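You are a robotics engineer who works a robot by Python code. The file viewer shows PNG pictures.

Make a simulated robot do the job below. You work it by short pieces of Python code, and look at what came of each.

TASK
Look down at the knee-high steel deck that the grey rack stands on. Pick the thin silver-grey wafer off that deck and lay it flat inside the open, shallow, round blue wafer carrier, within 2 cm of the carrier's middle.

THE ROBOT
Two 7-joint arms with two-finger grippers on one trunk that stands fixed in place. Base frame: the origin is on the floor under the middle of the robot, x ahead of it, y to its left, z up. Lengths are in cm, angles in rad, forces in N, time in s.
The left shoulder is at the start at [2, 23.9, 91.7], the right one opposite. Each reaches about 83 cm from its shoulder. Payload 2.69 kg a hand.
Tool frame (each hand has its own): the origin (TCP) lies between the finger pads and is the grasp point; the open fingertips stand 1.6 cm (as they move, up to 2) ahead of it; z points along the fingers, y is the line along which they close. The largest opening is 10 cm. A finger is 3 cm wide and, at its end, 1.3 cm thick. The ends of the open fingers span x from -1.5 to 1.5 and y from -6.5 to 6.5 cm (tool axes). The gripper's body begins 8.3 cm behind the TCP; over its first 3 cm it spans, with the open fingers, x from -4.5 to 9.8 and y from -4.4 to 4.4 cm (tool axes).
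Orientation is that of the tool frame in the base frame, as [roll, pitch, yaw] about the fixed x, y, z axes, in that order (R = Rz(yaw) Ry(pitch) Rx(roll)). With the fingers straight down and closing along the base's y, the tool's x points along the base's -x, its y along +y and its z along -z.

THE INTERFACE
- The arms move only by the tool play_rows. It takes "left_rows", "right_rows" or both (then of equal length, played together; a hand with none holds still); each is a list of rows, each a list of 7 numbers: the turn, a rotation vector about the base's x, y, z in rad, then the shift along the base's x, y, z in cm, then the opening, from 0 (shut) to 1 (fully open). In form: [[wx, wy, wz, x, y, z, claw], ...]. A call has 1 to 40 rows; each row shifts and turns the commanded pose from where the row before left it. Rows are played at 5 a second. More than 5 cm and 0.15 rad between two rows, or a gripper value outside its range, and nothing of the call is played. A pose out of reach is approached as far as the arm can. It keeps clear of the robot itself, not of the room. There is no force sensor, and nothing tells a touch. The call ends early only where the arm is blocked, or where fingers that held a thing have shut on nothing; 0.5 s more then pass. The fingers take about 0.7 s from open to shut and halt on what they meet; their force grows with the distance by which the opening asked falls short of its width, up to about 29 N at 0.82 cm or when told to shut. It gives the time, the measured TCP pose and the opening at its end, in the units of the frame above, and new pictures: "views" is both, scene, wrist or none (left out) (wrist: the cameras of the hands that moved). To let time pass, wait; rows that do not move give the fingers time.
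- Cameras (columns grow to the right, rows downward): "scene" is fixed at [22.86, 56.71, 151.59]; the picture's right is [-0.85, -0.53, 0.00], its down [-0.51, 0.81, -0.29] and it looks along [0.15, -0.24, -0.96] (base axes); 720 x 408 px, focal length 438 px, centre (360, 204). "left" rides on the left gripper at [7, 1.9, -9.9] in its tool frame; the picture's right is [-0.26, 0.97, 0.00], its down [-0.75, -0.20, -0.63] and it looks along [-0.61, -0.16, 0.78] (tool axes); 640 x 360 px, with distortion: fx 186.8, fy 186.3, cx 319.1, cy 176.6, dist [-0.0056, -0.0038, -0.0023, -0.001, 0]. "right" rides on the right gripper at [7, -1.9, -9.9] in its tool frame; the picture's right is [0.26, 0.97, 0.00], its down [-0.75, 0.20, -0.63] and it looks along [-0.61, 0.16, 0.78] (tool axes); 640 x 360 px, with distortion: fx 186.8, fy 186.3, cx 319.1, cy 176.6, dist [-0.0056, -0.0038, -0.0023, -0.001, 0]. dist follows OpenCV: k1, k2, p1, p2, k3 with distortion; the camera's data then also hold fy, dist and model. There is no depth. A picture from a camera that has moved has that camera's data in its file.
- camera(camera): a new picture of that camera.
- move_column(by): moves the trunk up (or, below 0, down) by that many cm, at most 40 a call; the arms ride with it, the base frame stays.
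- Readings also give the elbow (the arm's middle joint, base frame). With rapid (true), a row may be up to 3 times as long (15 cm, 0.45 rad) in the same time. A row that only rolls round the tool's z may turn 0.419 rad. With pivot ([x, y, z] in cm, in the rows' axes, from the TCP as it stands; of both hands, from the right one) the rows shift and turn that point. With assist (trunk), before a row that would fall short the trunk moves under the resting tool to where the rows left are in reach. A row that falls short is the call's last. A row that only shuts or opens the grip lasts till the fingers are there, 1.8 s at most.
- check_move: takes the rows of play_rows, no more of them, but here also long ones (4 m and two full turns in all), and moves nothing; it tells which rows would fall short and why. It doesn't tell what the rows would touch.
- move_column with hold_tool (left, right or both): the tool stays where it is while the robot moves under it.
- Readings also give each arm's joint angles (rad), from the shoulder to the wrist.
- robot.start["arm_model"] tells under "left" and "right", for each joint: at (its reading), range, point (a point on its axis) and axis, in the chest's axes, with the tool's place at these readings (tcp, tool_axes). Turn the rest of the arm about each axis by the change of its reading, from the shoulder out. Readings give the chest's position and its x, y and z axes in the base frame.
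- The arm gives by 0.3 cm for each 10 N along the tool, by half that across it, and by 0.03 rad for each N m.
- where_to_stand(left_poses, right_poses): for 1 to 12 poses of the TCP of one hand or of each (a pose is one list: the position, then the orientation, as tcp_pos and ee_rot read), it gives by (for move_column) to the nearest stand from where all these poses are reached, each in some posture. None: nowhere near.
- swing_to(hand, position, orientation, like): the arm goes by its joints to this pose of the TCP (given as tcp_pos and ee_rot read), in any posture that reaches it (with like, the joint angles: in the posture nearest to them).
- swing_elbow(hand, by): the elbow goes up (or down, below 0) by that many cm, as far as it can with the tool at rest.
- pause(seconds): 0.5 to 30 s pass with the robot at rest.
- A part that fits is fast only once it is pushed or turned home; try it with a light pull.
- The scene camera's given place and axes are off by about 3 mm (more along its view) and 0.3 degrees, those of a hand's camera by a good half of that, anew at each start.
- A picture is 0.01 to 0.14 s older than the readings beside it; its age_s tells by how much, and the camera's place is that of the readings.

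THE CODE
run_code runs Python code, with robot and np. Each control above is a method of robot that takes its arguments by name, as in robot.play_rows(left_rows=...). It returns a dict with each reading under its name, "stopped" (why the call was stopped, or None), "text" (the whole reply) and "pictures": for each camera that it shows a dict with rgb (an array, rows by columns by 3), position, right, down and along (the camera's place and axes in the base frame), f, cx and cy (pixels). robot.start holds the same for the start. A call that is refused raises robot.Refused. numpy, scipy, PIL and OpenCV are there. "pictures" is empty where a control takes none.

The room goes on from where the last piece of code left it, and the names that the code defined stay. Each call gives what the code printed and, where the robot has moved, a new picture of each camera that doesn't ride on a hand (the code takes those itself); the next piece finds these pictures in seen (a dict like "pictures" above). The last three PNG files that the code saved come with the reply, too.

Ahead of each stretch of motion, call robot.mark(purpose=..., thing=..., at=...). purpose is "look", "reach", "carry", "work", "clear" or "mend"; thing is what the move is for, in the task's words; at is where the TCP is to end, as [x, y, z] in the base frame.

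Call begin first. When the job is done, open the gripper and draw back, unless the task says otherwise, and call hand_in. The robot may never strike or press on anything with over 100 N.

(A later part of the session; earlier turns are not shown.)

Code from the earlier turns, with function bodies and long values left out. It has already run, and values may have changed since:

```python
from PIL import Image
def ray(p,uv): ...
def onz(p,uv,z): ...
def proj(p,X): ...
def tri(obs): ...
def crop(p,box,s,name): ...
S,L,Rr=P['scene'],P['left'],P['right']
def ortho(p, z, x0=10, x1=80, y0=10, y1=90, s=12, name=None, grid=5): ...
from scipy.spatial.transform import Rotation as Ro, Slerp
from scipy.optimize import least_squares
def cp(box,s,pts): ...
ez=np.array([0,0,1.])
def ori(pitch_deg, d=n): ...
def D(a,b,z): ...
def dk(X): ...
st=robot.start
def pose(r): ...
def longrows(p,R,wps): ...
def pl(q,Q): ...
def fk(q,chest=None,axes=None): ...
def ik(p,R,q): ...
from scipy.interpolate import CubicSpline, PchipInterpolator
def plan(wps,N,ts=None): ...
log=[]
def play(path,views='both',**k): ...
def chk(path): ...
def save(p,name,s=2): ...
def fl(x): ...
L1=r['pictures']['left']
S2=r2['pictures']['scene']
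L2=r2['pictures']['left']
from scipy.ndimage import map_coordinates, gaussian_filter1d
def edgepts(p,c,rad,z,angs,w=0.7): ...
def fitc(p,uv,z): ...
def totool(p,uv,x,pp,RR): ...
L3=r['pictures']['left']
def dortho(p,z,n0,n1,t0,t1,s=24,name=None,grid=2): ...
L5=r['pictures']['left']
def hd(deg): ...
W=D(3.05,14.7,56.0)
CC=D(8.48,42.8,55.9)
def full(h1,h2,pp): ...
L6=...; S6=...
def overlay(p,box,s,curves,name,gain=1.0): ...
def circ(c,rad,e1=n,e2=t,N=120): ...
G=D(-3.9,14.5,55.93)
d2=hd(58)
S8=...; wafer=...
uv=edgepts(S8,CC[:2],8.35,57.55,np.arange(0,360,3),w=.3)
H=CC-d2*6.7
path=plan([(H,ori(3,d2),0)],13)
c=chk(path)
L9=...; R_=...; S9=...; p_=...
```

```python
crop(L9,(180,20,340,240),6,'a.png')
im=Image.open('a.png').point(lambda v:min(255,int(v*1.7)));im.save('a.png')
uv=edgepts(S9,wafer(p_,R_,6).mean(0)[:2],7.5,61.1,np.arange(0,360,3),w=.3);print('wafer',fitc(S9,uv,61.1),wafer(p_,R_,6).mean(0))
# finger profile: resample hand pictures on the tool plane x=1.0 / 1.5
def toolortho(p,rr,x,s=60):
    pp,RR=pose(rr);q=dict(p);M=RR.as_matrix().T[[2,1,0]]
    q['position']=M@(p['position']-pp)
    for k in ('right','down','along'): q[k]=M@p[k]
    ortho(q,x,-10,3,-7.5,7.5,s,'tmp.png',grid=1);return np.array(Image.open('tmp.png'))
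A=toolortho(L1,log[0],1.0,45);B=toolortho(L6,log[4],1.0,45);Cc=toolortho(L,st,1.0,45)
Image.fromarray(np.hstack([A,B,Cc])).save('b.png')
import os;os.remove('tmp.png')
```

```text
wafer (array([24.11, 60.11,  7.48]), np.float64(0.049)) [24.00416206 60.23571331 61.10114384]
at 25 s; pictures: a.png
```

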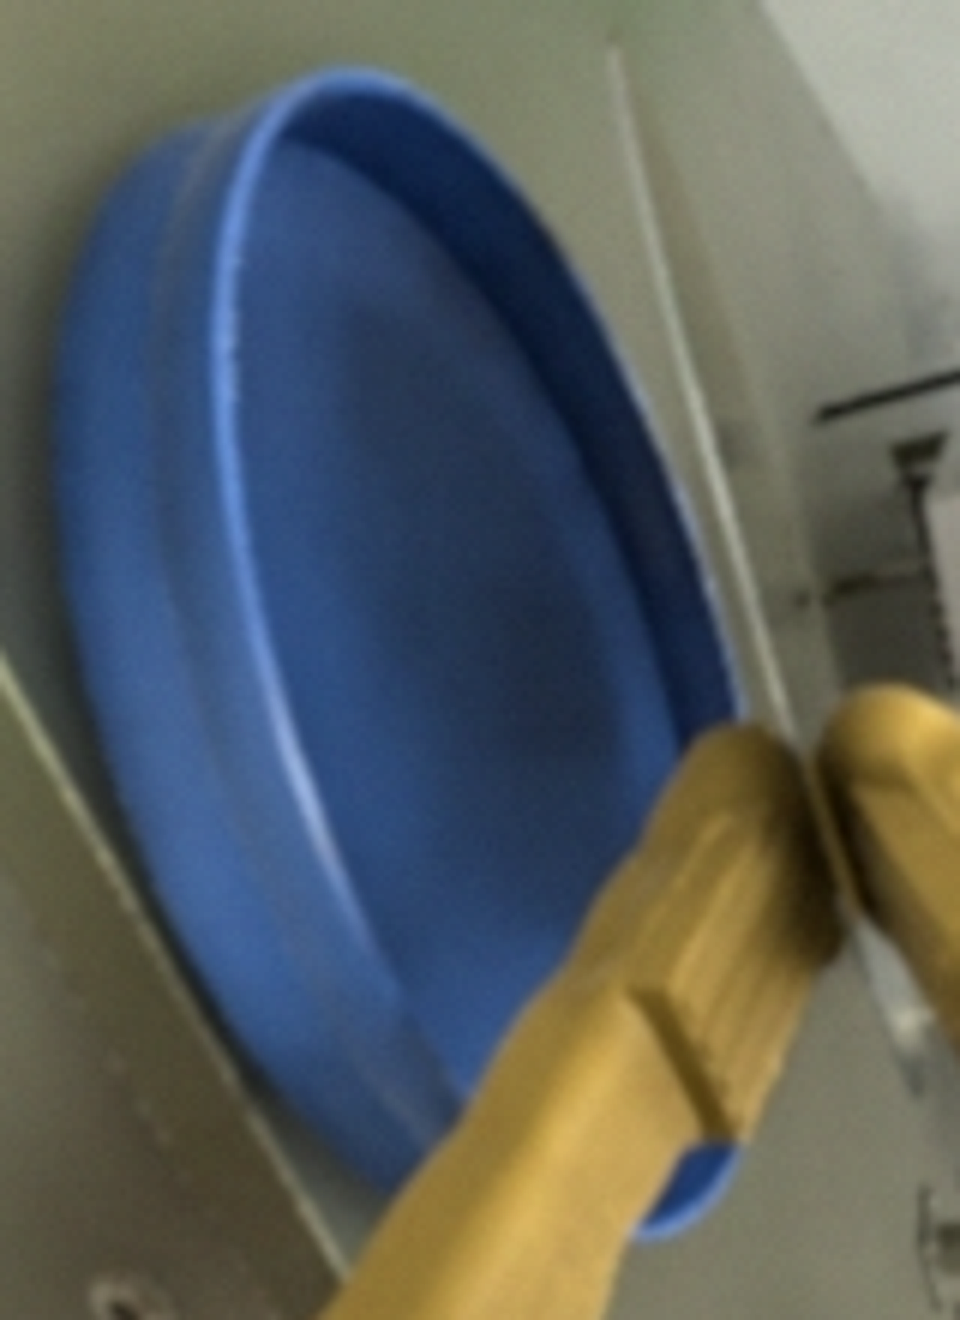

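```python
rimuv=cp((180,20),6,[(345,76),(290,102),(255,160),(232,240),(222,350),(228,480),(250,610),(285,745),(330,870),(400,92),(470,155),(540,245),(610,360),(680,505),(730,665),(728,1170),(700,1212),(655,1230)])
flo=cp((180,20),6,[(290,138),(350,170),(420,225),(490,310),(560,425),(620,555),(675,730)])
botuv=cp((180,20),6,[(150,150),(85,240),(52,400),(62,570),(100,745),(170,940),(260,1080),(370,1185)])
for z in (57.3,57.5,57.7,57.9): print('rim',z,fitc(L9,rimuv,z))
cc=fitc(L9,rimuv,57.7)[0][:2]
for z in (55.8,56,56.2,56.4): print(z,np.linalg.norm(onz(L9,flo,z)[:,:2]-cc,axis=1).round(2),np.linalg.norm(onz(L9,botuv,z)[:,:2]-cc,axis=1).round(2))
Image.fromarray(np.hstack([A,B,Cc])).save('d.png')
```

```text
rim 57.3 (array([25.35, 60.16,  9.04]), np.float64(0.016))
rim 57.5 (array([24.9 , 59.86,  8.79]), np.float64(0.015))
rim 57.7 (array([24.46, 59.56,  8.54]), np.float64(0.015))
rim 57.9 (array([24.01, 59.26,  8.29]), np.float64(0.015))
55.8 [8.57 8.57 8.67 8.7  8.74 8.9  9.17] [8.58 8.56 8.57 8.56 8.58 8.69 8.65 8.54]
56 [8.46 8.38 8.38 8.3  8.23 8.31 8.54] [8.62 8.68 8.74 8.76 8.8  8.9  8.84 8.69]
56.2 [8.36 8.21 8.11 7.92 7.74 7.72 7.91] [8.67 8.81 8.92 8.97 9.02 9.11 9.04 8.84]
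56.4 [8.29 8.06 7.86 7.56 7.25 7.13 7.29] [8.74 8.94 9.11 9.18 9.24 9.33 9.24 9.01]
at 25 s; pictures: none, as the robot has not moved
```

```python
def adj(p,dx,RR=None):
    q=dict(p);dp=np.array(dx[:3]);dr=np.array(dx[3:])
    if RR is not None: dp=RR.apply(dp);dr=RR.apply(dr)
    q['position']=p['position']+dp
    for k in ('right','down','along'): q[k]=Ro.from_rotvec(dr).apply(p[k])
    return q
def inl(p,uv,z):
    k,_=fitc(p,uv,z);e=np.abs(np.linalg.norm(onz(p,uv,z)[:,:2]-k[:2],axis=1)-k[2]);return uv[e<.1]
angs=np.r_[np.arange(-90,85,5),np.arange(145,270,5)]
Wp=W[:2]
ob=[('L',L2,log[0],0,inl(L2,edgepts(L2,(51.2,46.8),7.6,56,angs,.5),56)),('L',L3,log[1],0,inl(L3,edgepts(L3,(51.3,46.7),7.6,56,angs,.5),56)),
    ('L',L5,log[3],1,inl(L5,edgepts(L5,Wp,7.6,56,angs,.5),56)),('S',S2,None,0,inl(S2,edgepts(S2,(51.4,46.9),7.5,56,angs,.5),56)),('S',S6,None,1,inl(S6,edgepts(S6,Wp,7.5,56,angs,.5),56))]
# dark inner wall ring in the scene
ring=[]
for a in np.radians(np.arange(0,360,10)):
    rr=np.linspace(7.6,8.7,111);uv=proj(S8,np.stack([24.34+rr*np.cos(a),59.72+rr*np.sin(a),np.full(111,57)],1))
    v=map_coordinates(S8['rgb'].astype(float).mean(2),[uv[:,1],uv[:,0]],order=3);ring.append(uv[v.argmin()])
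ring=np.array(ring);print('ring',fitc(S8,ring,57))
def res(x):
    dl,ds=x[:6],x[6:12];wc=x[12:16].reshape(2,2);zw=x[16];cc=x[17:19];Ri,zr,zf,Rb=x[19:23];dp=x[23:].reshape(-1,3)
    out=[dl[:3]/.2,dl[3:]/.003,ds[:3]/.35,ds[3:]/.005,[(zw-55.95)/.07],dp.ravel()/.05]
    for i,(k,p,rr,j,uv) in enumerate(ob):
        q=adj(adj(p,dl,pose(rr)[1]),np.r_[dp[i],0,0,0]) if k=='L' else adj(p,ds)
        out.append((np.linalg.norm(onz(q,uv,zw)[:,:2]-wc[j],axis=1)-7.5)/.1)
    q=adj(adj(L9,dl,pose(log[7])[1]),np.r_[dp[3],0,0,0])
    rad=lambda q,uv,z:np.linalg.norm(onz(q,uv,z)[:,:2]-cc,axis=1)
    out+=[(rad(q,rimuv,zr)-Ri-.09)/.04,(rad(q,flo,zf)-Ri)/.1,(rad(q,botuv,zw-.07)-Rb)/.1,[(Rb-Ri-.2)/.1],(rad(adj(S8,ds),ring,(zr+zf)/2)-Ri)/.15]
    return np.concatenate(out)
x0=np.r_[np.zeros(12),51.3,46.8,Wp,55.95,24.3,59.7,8.15,57.8,56.1,8.4,np.zeros(12)]
s=least_squares(res,x0);x=s.x;print(x[:6].round(4),x[6:12].round(4),x[12:23].round(2),x[23:].round(2),s.cost)
print(np.sqrt(np.diag(np.linalg.inv(s.jac.T@s.jac)))[12:23].round(2))
DL,DS=x[:6].copy(),x[6:12].copy()
A=toolortho(adj(L1,DL,pose(log[0])[1]),log[0],1.2,45);B=toolortho(adj(L6,DL,pose(log[4])[1]),log[4],1.2,45);Cc=toolortho(adj(L,DL,pose(st)[1]),st,1.2,45)
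os.remove('tmp.png')
Image.fromarray(np.hstack([A,B])).save('a.png');Image.fromarray(Cc).save('b.png')
```

```text
ring (array([24.3 , 59.74,  8.12]), np.float64(0.014))
[-0.0482 -0.1299  0.1712 -0.0043  0.0008  0.0131] [-0.1855 -0.1584 -0.0746 -0.0017  0.0009  0.0063] [51.19 46.78 39.96 35.8  55.96 24.02 59.42  8.11 57.74 56.15  8.27] [ 0.02 -0.05  0.03  0.04  0.06  0.02 -0.05 -0.03 -0.05 -0.01  0.02 -0.01] 95.22990073331917
[0.15 0.15 0.15 0.14 0.06 0.16 0.14 0.03 0.08 0.09 0.07]
at 25 s; pictures: a.png, b.png
```

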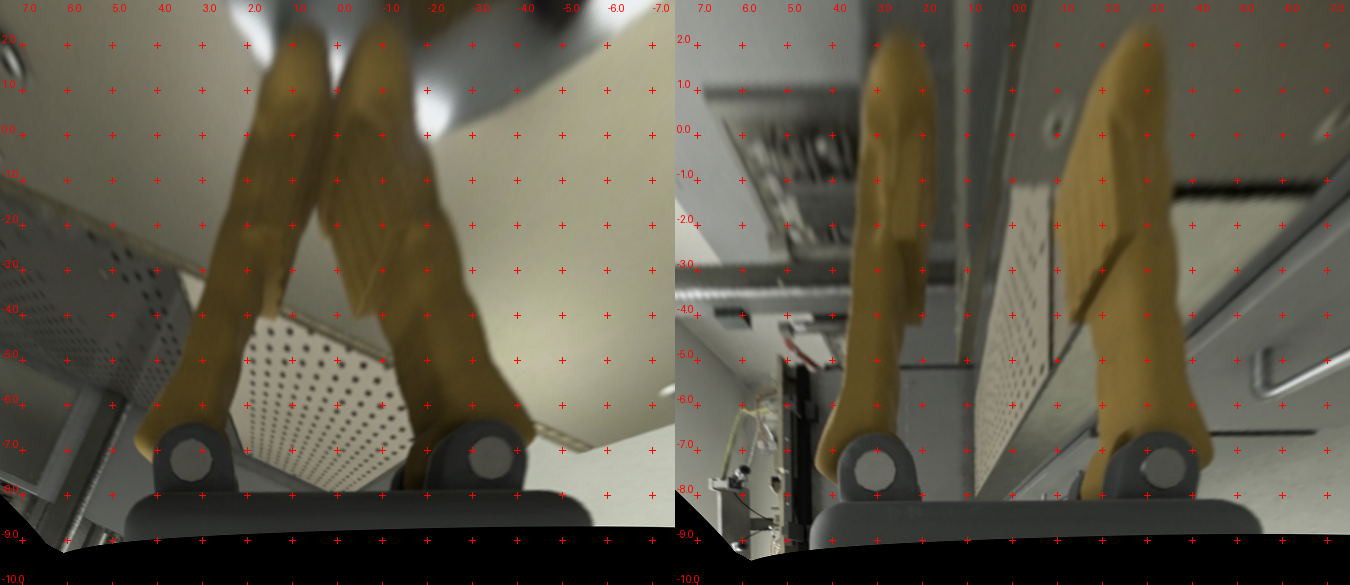

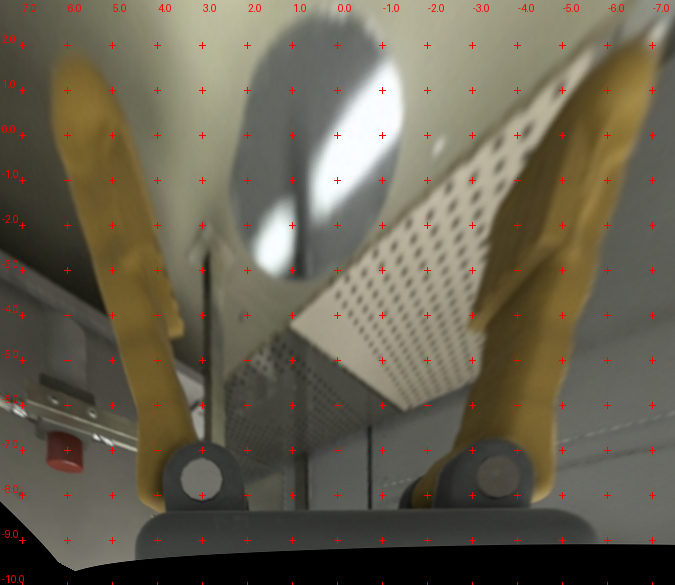

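```python
for rr,p in [(st,L),(log[0],L2)]+[(l,l['pictures']['left']) for l in log]:
    pp,RR=pose(rr);print(rr['left_gripper_width'],RR.inv().apply(p['position']-pp).round(2),(p['position']-pp-RR.apply([7,1.9,-9.9])).round(2),RR.inv().apply(p['along']).round(3),p.get('age_s'))
rr=robot.camera(camera='left');L10=rr['pictures']['left'];print(L10['position'],L9['position'],rr.keys())
S10=robot.camera(camera='scene')['pictures']['scene']
for p in (S9,S10):
    uv=edgepts(p,(24.11,60.11),7.5,61.1,np.arange(0,360,3),w=.5);print('wafer',fitc(p,uv,61.1))
print(np.abs(L10['rgb'].astype(float)-L9['rgb']).mean())
im=Image.fromarray(L10['rgb']).crop((180,20,340,240)).resize((960,1320),Image.BICUBIC).point(lambda v:min(255,int(v*1.7)));im.save('a.png')
```

```text
9.98 [  6.95   1.83 -10.02] [ 0.05 -0.07  0.12] [-0.607 -0.163  0.778] 0.094
0.0 [ 7.01  2.06 -9.62] [ 0.19  0.19 -0.19] [-0.608 -0.165  0.777] 0.11
0.0 [ 7.01  2.06 -9.62] [ 0.19  0.19 -0.19] [-0.608 -0.165  0.777] 0.11
0.0 [ 6.96  1.94 -9.95] [ 0.04 -0.02  0.06] [-0.606 -0.164  0.778] 0.119
0.0 [  6.87   1.84 -10.01] [ 0.02 -0.16  0.07] [-0.607 -0.161  0.778] 0.102
0.0 [ 6.7   1.94 -9.87] [ 0.24 -0.17 -0.01] [-0.607 -0.163  0.778] 0.101
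3.56 [ 6.82  1.87 -9.78] [ 0.21 -0.05 -0.03] [-0.607 -0.161  0.778] 0.096
0.09 [ 6.97  1.74 -9.98] [-0.04 -0.08 -0.16] [-0.608 -0.164  0.777] 0.098
0.09 [  6.75   1.93 -10.01] [ 0.11 -0.25  0.03] [-0.609 -0.16   0.777] 0.097
0.09 [ 6.81  1.95 -9.93] [ 0.14 -0.13  0.05] [-0.61  -0.162  0.776] 0.113
[ 9.35 49.46 64.49] [ 9.35 49.46 64.49] dict_keys(['stopped', 'text', 'taken', 'pictures'])
wafer (array([24.12, 60.12,  7.48]), np.float64(0.064))
wafer (array([24.11, 60.11,  7.48]), np.float64(0.059))
11.416401909722222
at 25 s; pictures: a.png
```

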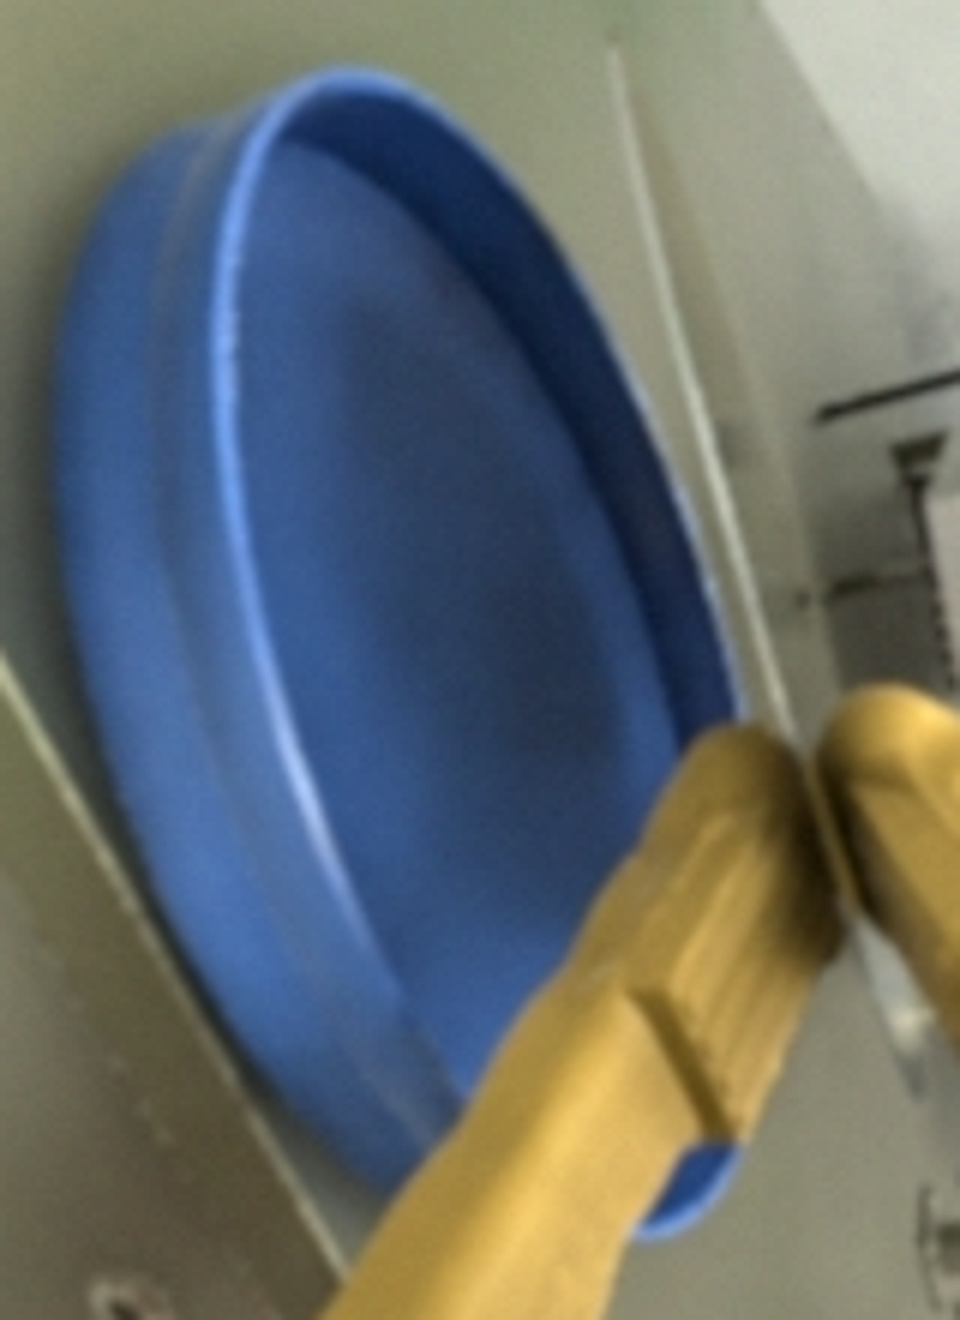

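```python
v2=np.array([-d2[1],d2[0],0]);CK=H+d2*6.82-v2*0.38;CK[2]=0
def tipc(w):
    y=0.66+0.52*w;al=np.arcsin((y-3.15)/8.9);return np.array([0,-y,-7.3+8.9*np.cos(al)]),np.degrees(al)
def bytip(u,z,pitch,w):
    R=ori(pitch,d2);return (CK+d2*u+ez*z-R.apply(tipc(w)[0]),R,w/10)
w1=bytip(-5.35,58.8,18,0)
print(chk([w1,bytip(-6.3,57.4,56,3.5),bytip(-7.6,58.6,56,3.5),bytip(-9,61,54,3.5),bytip(-10,68,35,6)]))
path=plan([w1],10)
for p_,R_,g in path:
    X=wafer(p_,R_,6,y0=0);i=((X-CK)@d2).argmax();print(((X[i]-CK)@d2).round(2),X[i,2].round(2),end=' | ')
robot.mark(purpose='carry',thing='wafer',at=fl(w1[0]))
r=play(path);L11=r['pictures']['left'];S11=r['pictures']['scene']
overlay(L11,(220,10,400,240),5,[],'a.png',1.6);crop(S11,(295,290,415,400),8,'b.png')
R11=robot.camera(camera='right')['pictures']['right'];crop(R11,(540,20,640,125),9,'c.png')
```

```text
left hand would fall short: row 5 (row 5: joint 4 at its end (1 is at the shoulder); short by 3.2 cm and 0.122 rad; the last pose is in reach with the trunk moved by 5.0 cm; with assist the robot looks for a place from which the rows are in reach)
7.61 59.64 | 7.6 59.11 | 7.57 58.38 | 7.52 57.63 | 7.45 56.88 | 7.37 56.14 | 7.28 55.4 | 7.17 54.69 | 7.09 54.18 | 7.05 53.99 | stopped None t 27.6 deck [ 2.25 41.32 59.83] err [-0.43  0.04  0.02] [-0.    -0.002 -0.007] w 0.09
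[1.185, 0.101, -0.4, 2.065, 0.707, 1.564, -0.609] [30.42, 28.16, 85.32] [1.76, -0.08, 99.67]
at 28 s; pictures: scene, a.png, b.png, c.png
```

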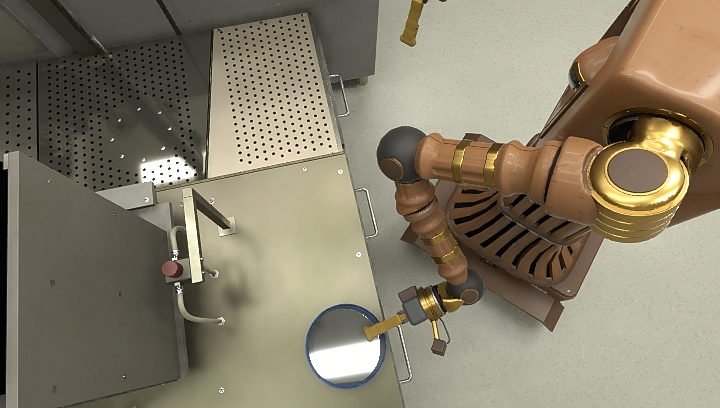

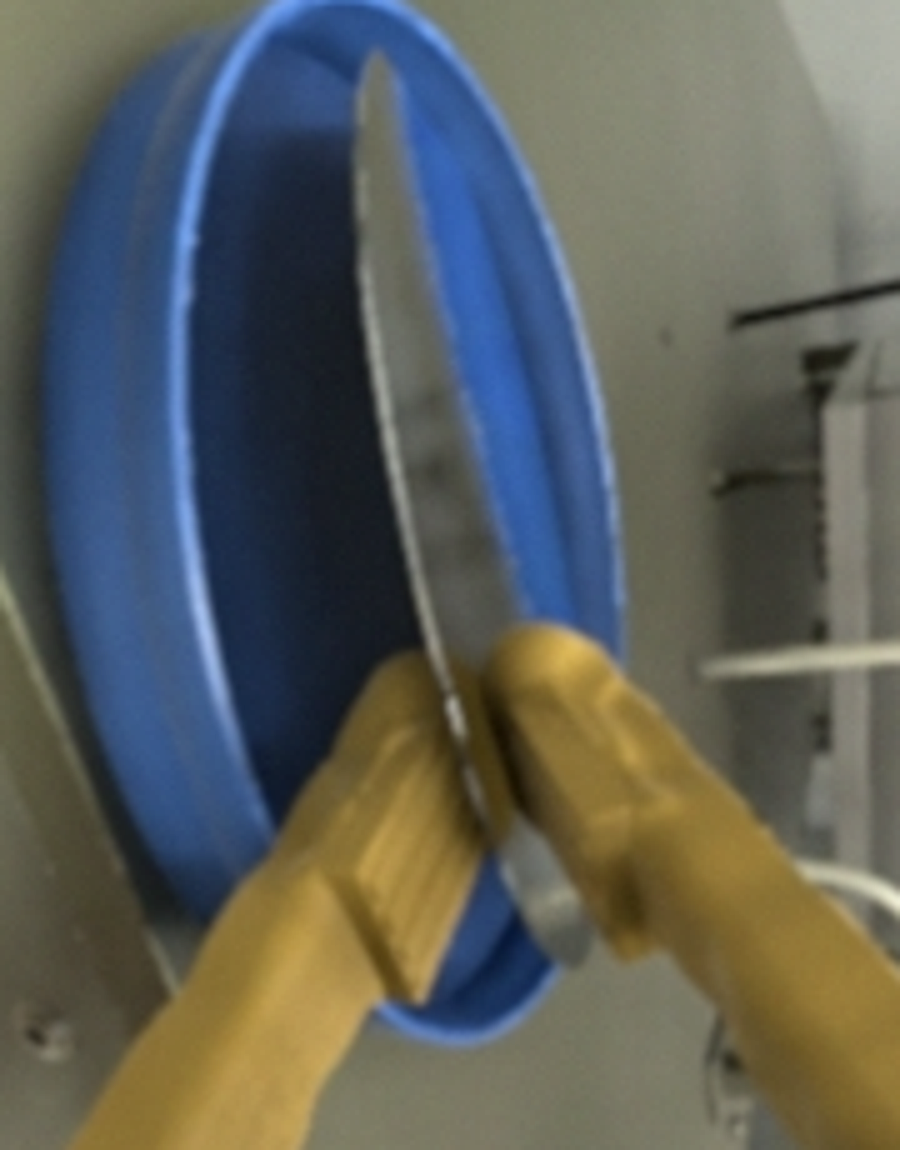

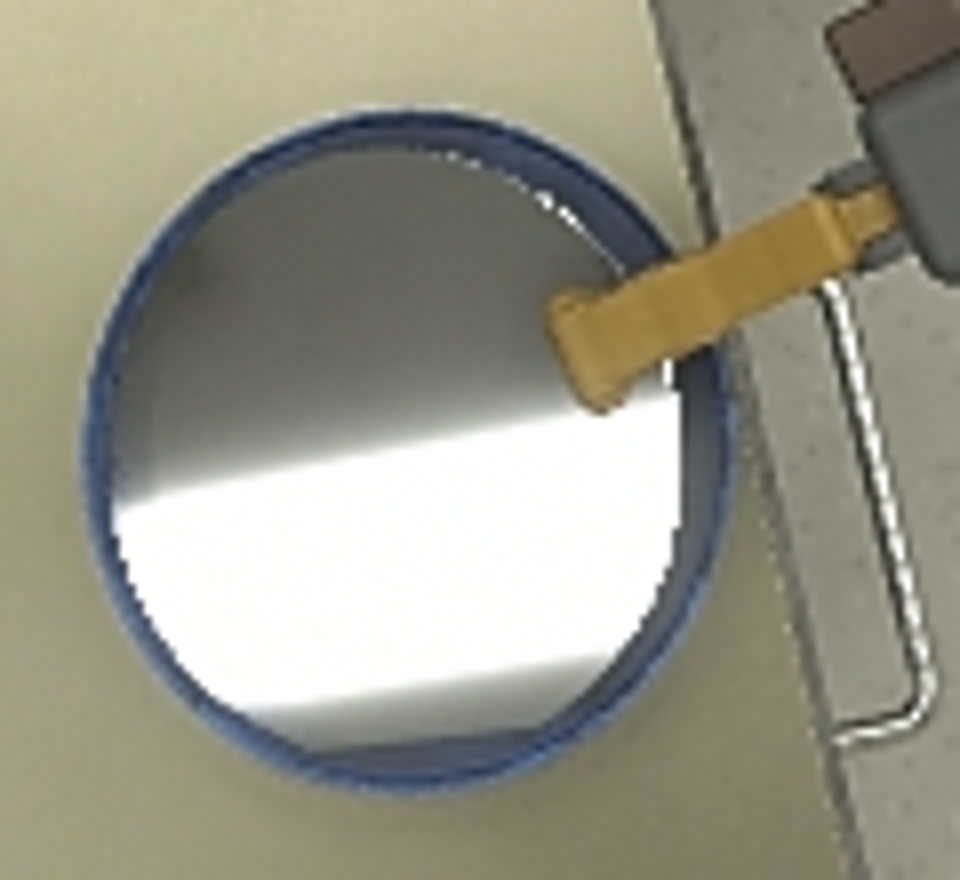

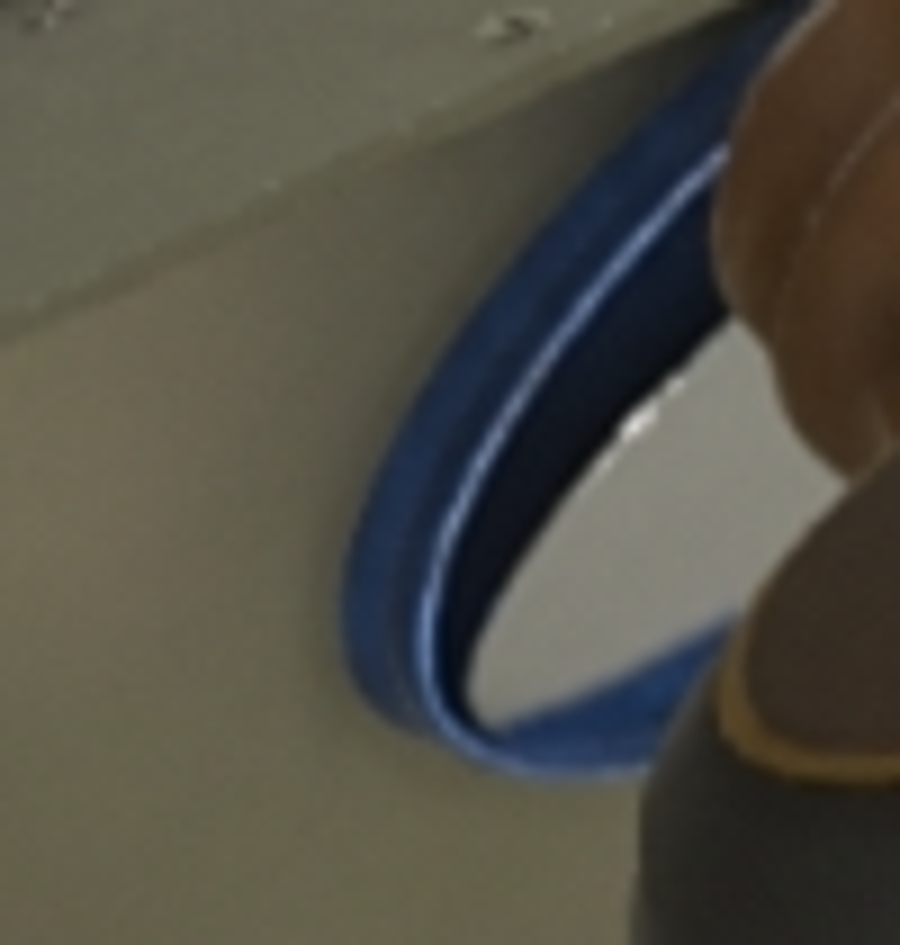

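```python
def kortho(p,z,name,s=44,c=(24.32,59.73)):
    q=dict(p);M=np.stack([d2,v2,ez]);q['position']=M@(p['position']-np.r_[c,0])
    for k in ('right','down','along'): q[k]=M@p[k]
    return ortho(q,z,-11,10,-10,10,s,name,1)
kortho(S11,56.2,'a.png');kortho(S11,59.8,'b.png')
# release path: rows of (edge height e, slope sig, distance s on the pad, opening w)
def ramp(far,e,sig,s,w):
    ue=far-np.sqrt(15**2-(e-56.15)**2);a=np.radians(sig)
    u=ue+s*np.cos(a)-.66*np.sin(a);z=e-s*np.sin(a)-.66*np.cos(a)
    return u,z,sig-tipc(w)[1]+1.5,w
def clear(u,z,pitch,w):
    a=np.radians(pitch+tipc(w)[1]-1.5);ax=np.array([-np.cos(a),np.sin(a)]);d=np.array([-8.0-u,57.75-z]);k=max(0,d@ax)
    return np.linalg.norm(d-k*ax)-.7
for e,sig,s_,w in [(59.6,13,1.65,1.0),(59.4,22,1.65,2),(59.2,33,1.65,3),(59.0,45,1.5,3.5),(58.95,50,1.0,3.5),(58.95,50,0,3.5)]:
    k=ramp(7.8,e,sig,s_,w);print(np.round(k,2),round(clear(*k),2))
for last in [(-7,63,48,3.5),(-5,66,35,3.5),(-6,66,25,3.5),(-8,66,20,3.5),(-4,68,25,6)]:
    print(last,chk([bytip(-6.3,57.4,56,3.5),bytip(-7.6,58.6,56,3.5),bytip(-8.5,60,53,3.5),bytip(*last)]))
```

```text
[-5.34 58.59 27.29  1.  ] 0.71
[-5.56 58.17 32.88  2.  ] 0.6
[-5.86 57.75 40.5   3.  ] 0.46
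[-6.33 57.47 50.82  3.5 ] 0.28
[-6.8  57.76 55.82  3.5 ] 0.23
[-7.44 58.53 55.82  3.5 ] 0.26
(-7, 63, 48, 3.5) every row is in reach
(-5, 66, 35, 3.5) every row is in reach
(-6, 66, 25, 3.5) every row is in reach
(-8, 66, 20, 3.5) every row is in reach
(-4, 68, 25, 6) every row is in reach
at 28 s; pictures: scene, a.png, b.png
```

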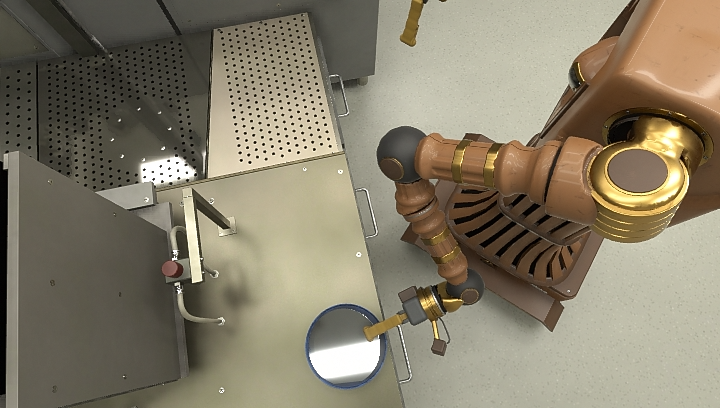

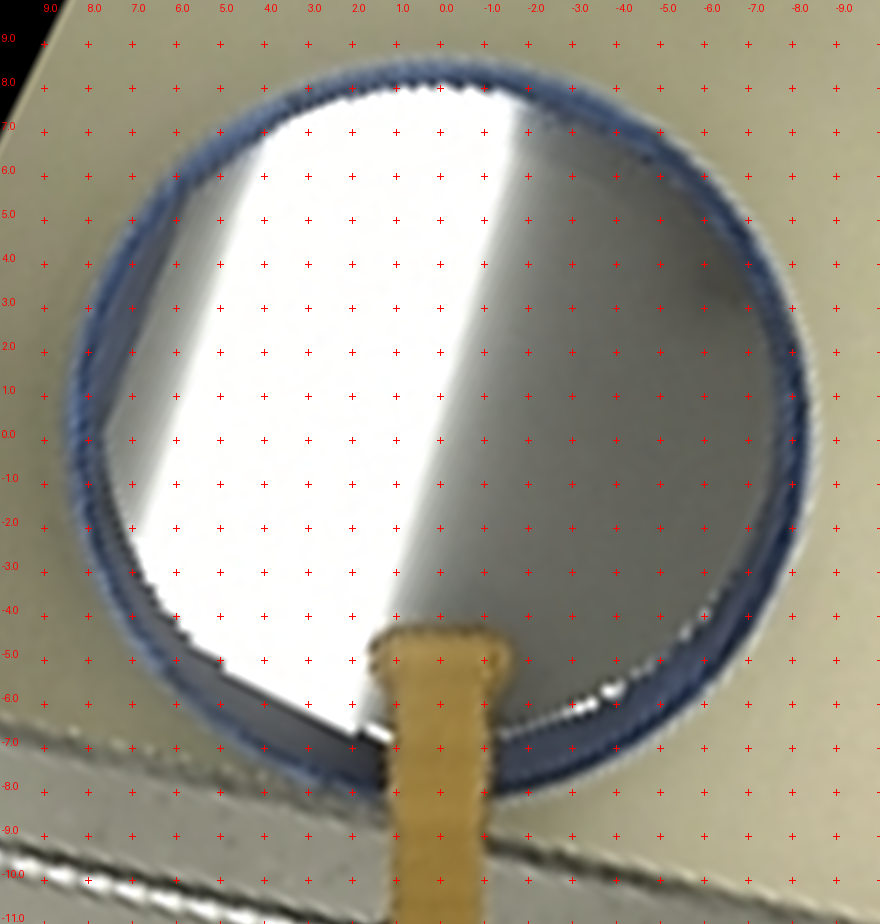

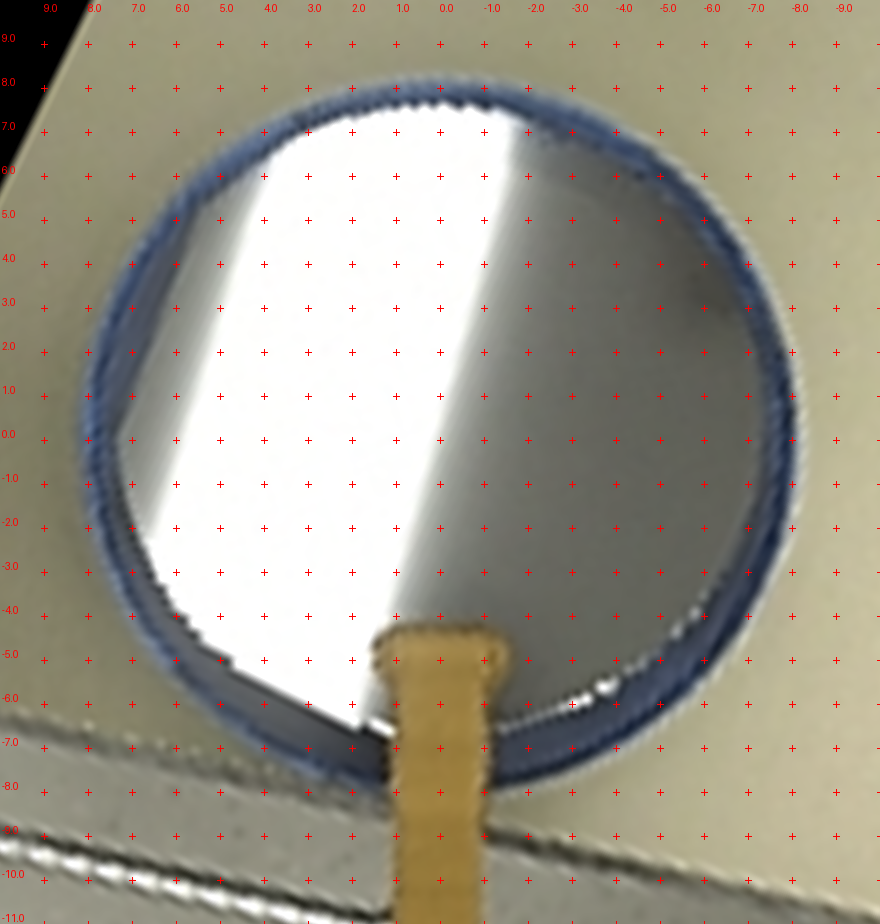

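```python
keys=[(-5.35,58.8,18,0)]+[ramp(7.8,*k) for k in [(59.55,13,1.6,1.2),(59.3,22,1.6,2.3),(59.1,33,1.6,3.2),(58.98,44,1.45,3.5),(58.9,50,0.9,3.5)]]
keys=np.array(keys,float);f=PchipInterpolator([0,3,5.5,8,10,13],keys)
ks=f(np.arange(1,14));print([round(float(clear(*k)),2) for k in ks],ks[:,3].round(2))
path=[bytip(*k) for k in ks]
c=chk(path);print(c)
if c.startswith('every'):
    robot.mark(purpose='carry',thing='wafer',at=fl(path[-1][0]))
    r=play(path);L12=r['pictures']['left'];S12=r['pictures']['scene']
    overlay(L12,(200,0,430,240),5,[],'a.png',1.3);kortho(S12,58,'b.png')
    R12=robot.camera(camera='right')['pictures']['right'];crop(R12,(540,10,640,125),9,'c.png')
```

```text
[0.51, 0.61, 0.66, 0.63, 0.54, 0.47, 0.41, 0.37, 0.33, 0.27, 0.22, 0.19, 0.19] [0.39 0.79 1.2  1.64 2.09 2.5  2.9  3.2  3.4  3.5  3.5  3.5  3.5 ]
every row is in reach
stopped None t 30.6 deck [ 2.93 41.35 60.44] err [-0.3   0.01 -0.04] [ 0.006  0.001 -0.003] w 3.53
[1.56, 0.222, -0.684, 2.225, -0.234, 1.108, -0.469] [32.96, 32.79, 97.11] [1.77, -0.08, 99.67]
at 31 s; pictures: scene, a.png, b.png, c.png
```

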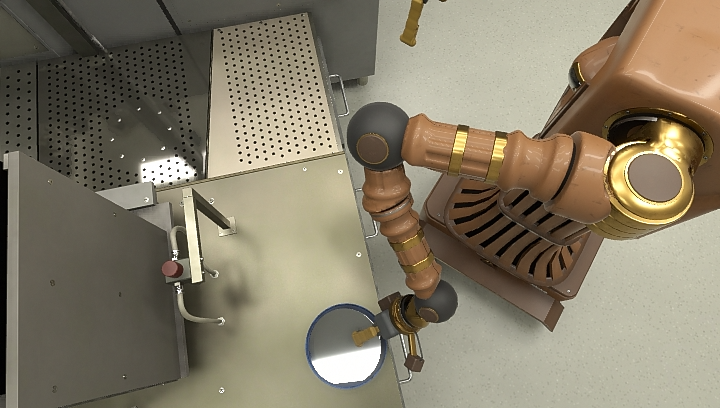

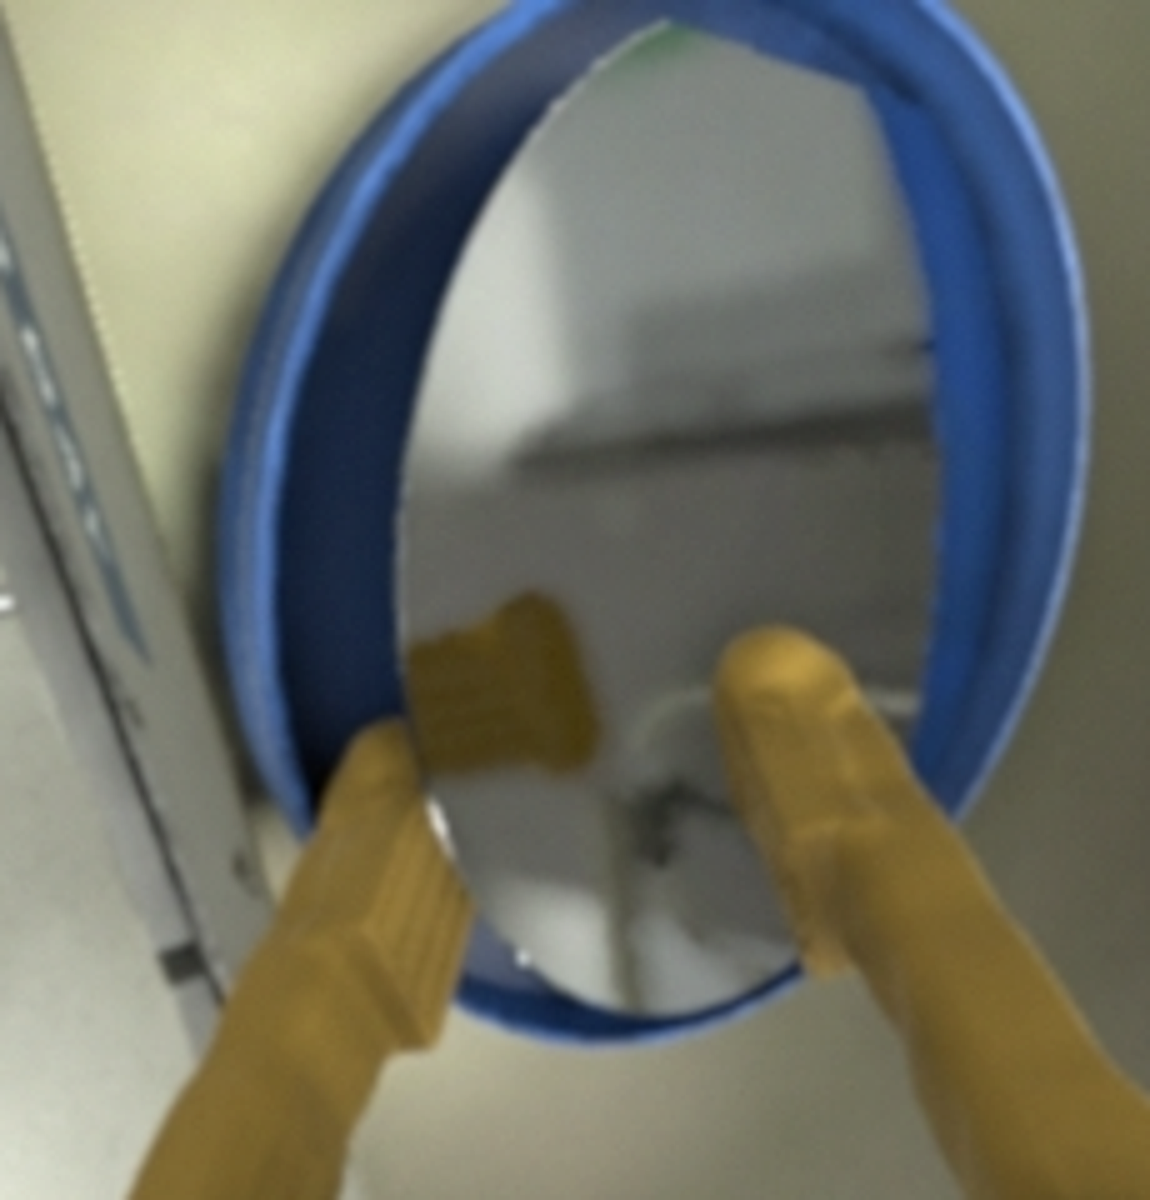

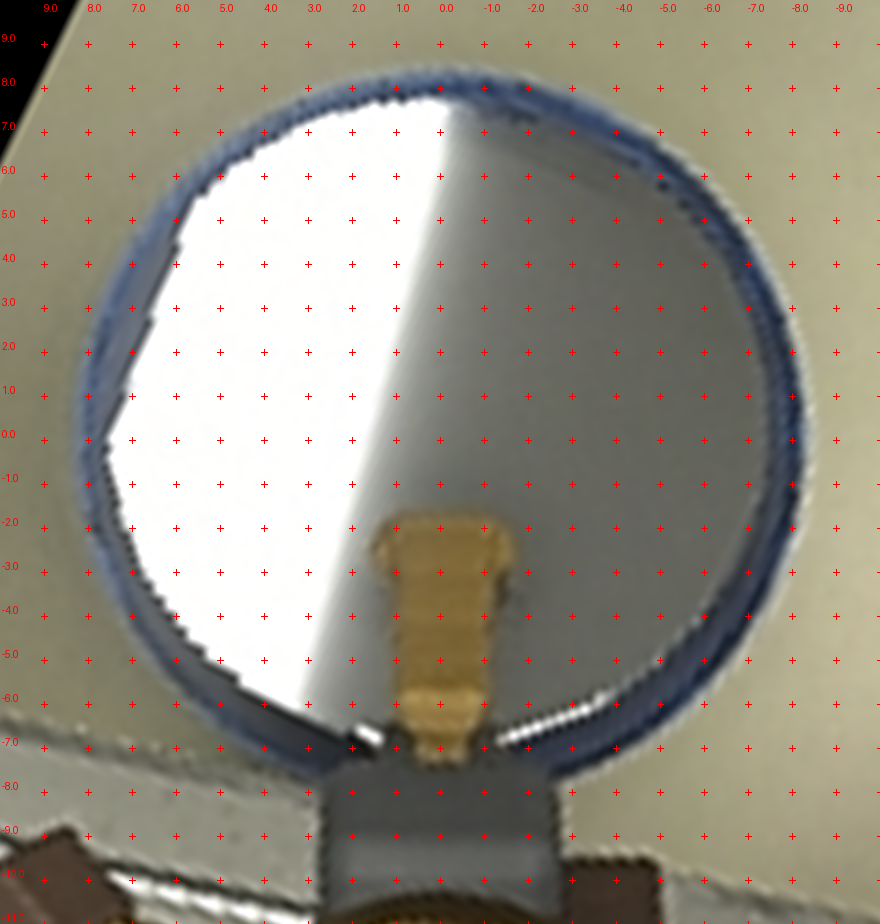

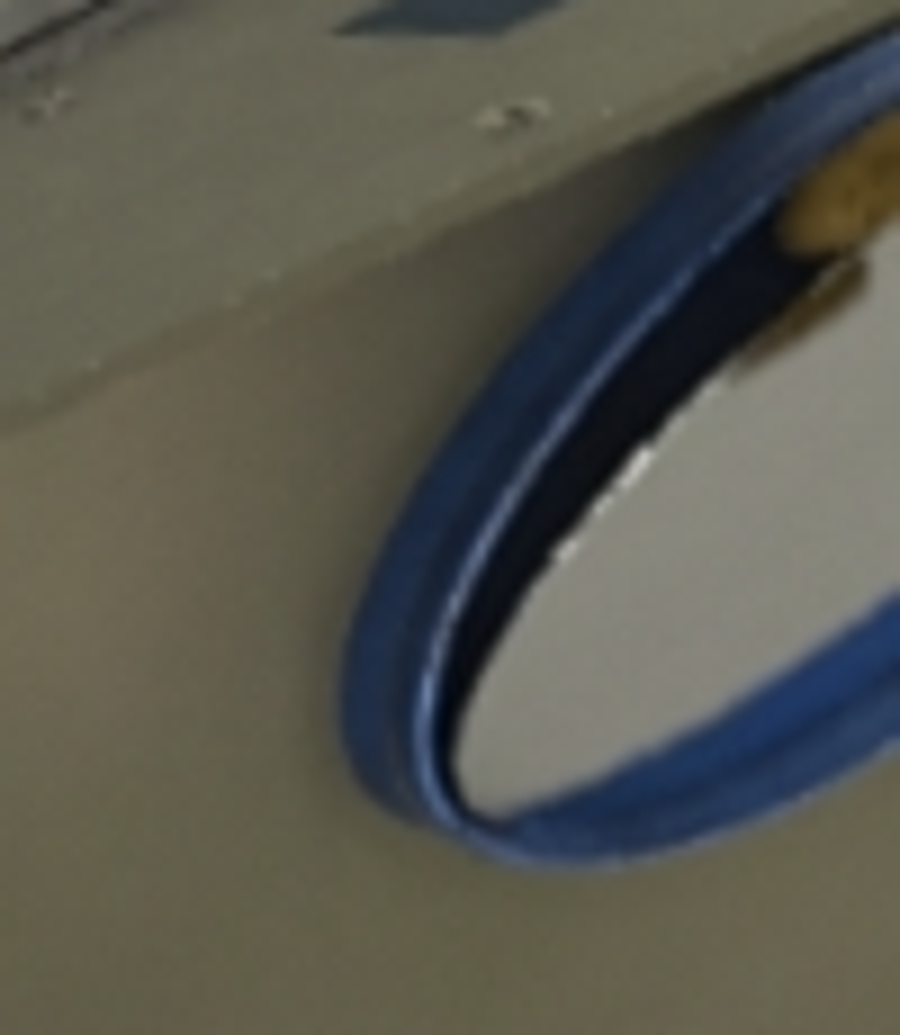

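```python
pt=ks[-1][2]
kk=[(-7.05,58.0),(-7.28,58.27),(-7.52,58.5),(-7.8,58.63),(-8.2,58.72),(-8.7,59.0),(-9.0,59.6)]
print([round(float(clear(u,z,pt,3.5)),2) for u,z in kk])
path=[bytip(u,z,pt,3.5) for u,z in kk]
c=chk(path);print(c)
if c.startswith('every'):
    robot.mark(purpose='clear',thing='wafer',at=fl(path[-1][0]))
    r=play(path);L13=r['pictures']['left'];S13=r['pictures']['scene']
    save(L13,'a.png');kortho(S13,56.2,'b.png')
    R13=robot.camera(camera='right')['pictures']['right'];crop(R13,(540,10,640,125),9,'c.png')
```

```text
[0.19, 0.19, 0.19, 0.2, 0.29, 0.73, 1.4]
every row is in reach
stopped None t 32.5 deck [ 0.89 40.73 62.27] err [-0.2  -0.05 -0.03] [ 0.006  0.001 -0.003] w 3.53
[1.593, 0.192, -0.691, 2.332, -0.227, 1.171, -0.485] [33.32, 31.71, 98.24] [1.76, -0.07, 99.67]
at 32 s; pictures: scene, a.png, b.png, c.png
```

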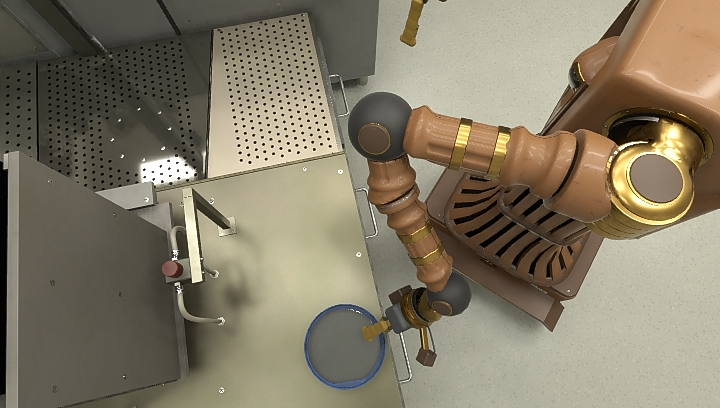

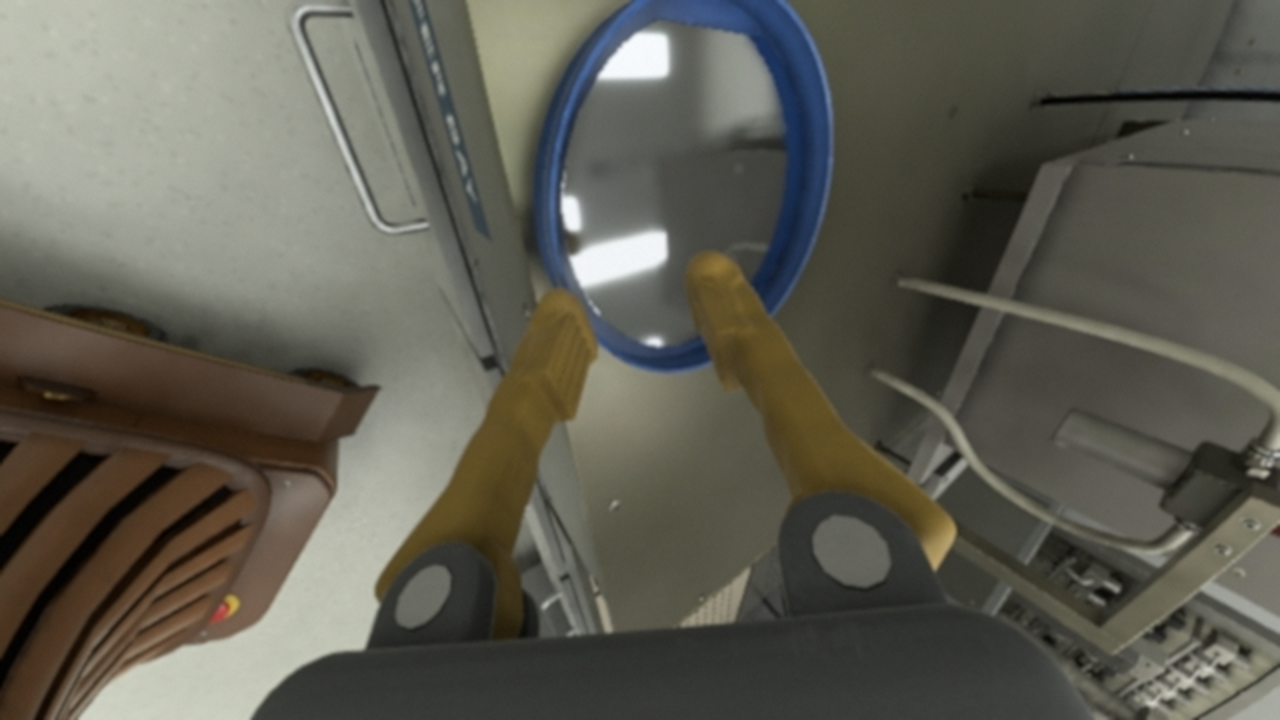

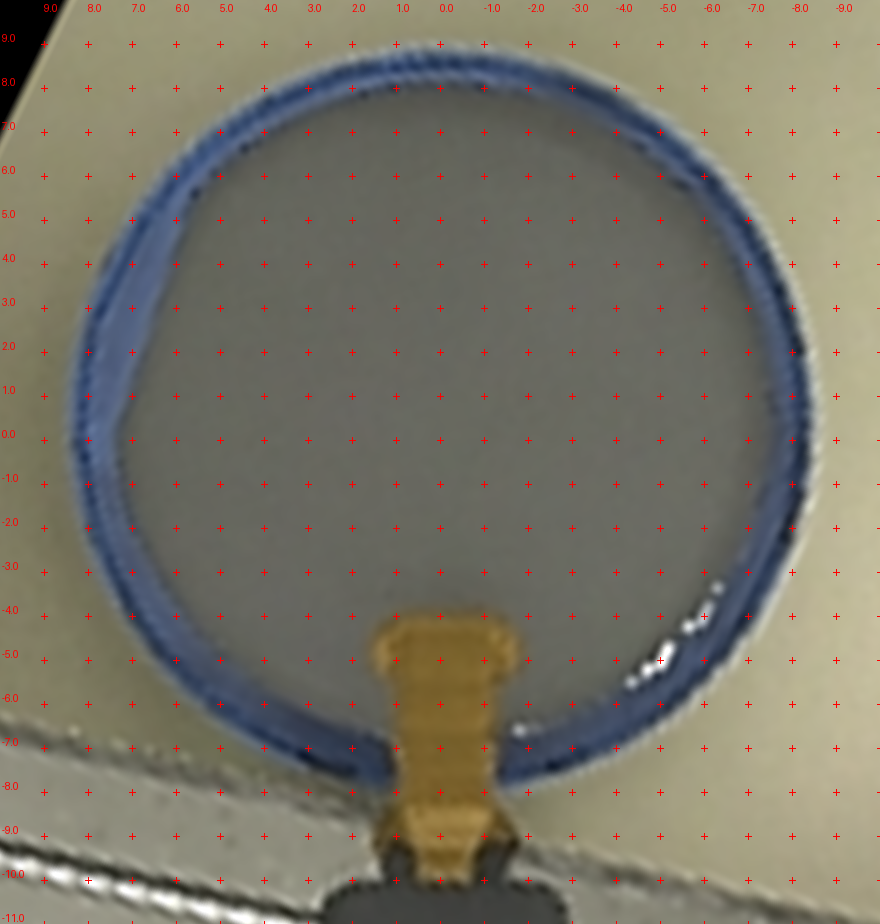

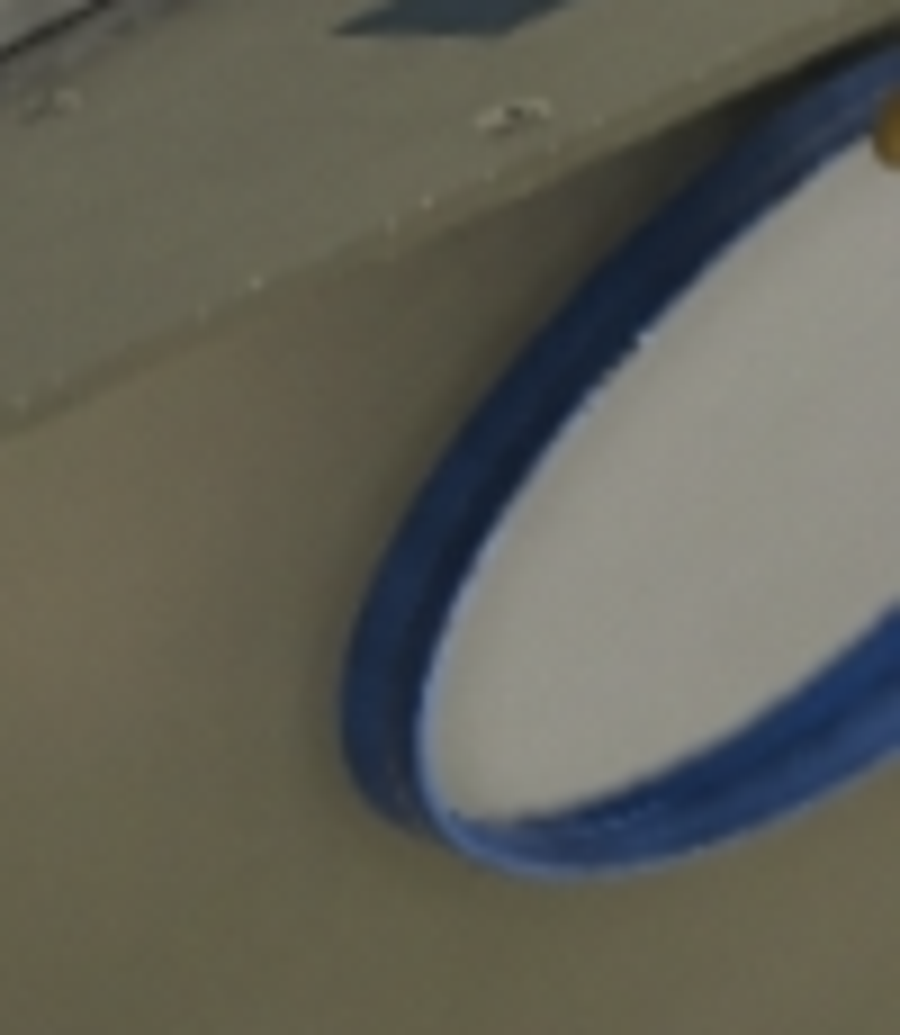

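```python
for E in ([33,48,74],[36,48,74],[38,48,73]):
    path=plan([(np.array(E,float),ori(52,hd(50)),1.0)],8)
    c=chk(path);print(E,c)
    if c.startswith('every'):
        robot.mark(purpose='clear',thing='wafer',at=fl(E))
        r=play(path);S14=r['pictures']['scene'];kortho(S14,56.2,'a.png')
        c0=np.array([24.32,59.73])+d2[:2]*.45
        print('wafer',fitc(S14,edgepts(S14,c0,7.45,56.2,np.arange(0,360,3),w=.25),56.2))
        print('carrier',fitc(S14,edgepts(S14,c0-d2[:2]*.2,8.35,57.7,np.arange(0,360,3),w=.3),57.7))
        break
```

```text
[33, 48, 74] every row is in reach
stopped None t 35.3 deck [ 6.22 28.4  73.99] err [-0.18 -0.09 -0.01] [-0.004  0.002 -0.   ] w 9.97
[2.073, -0.169, -0.738, 2.433, -0.367, 0.794, -0.438] [30.76, 20.33, 113.23] [1.77, -0.07, 99.67]
wafer (array([24.7 , 60.2 ,  7.52]), np.float64(0.045))
carrier (array([24.57, 59.99,  8.26]), np.float64(0.031))
at 35 s; pictures: scene, a.png
```

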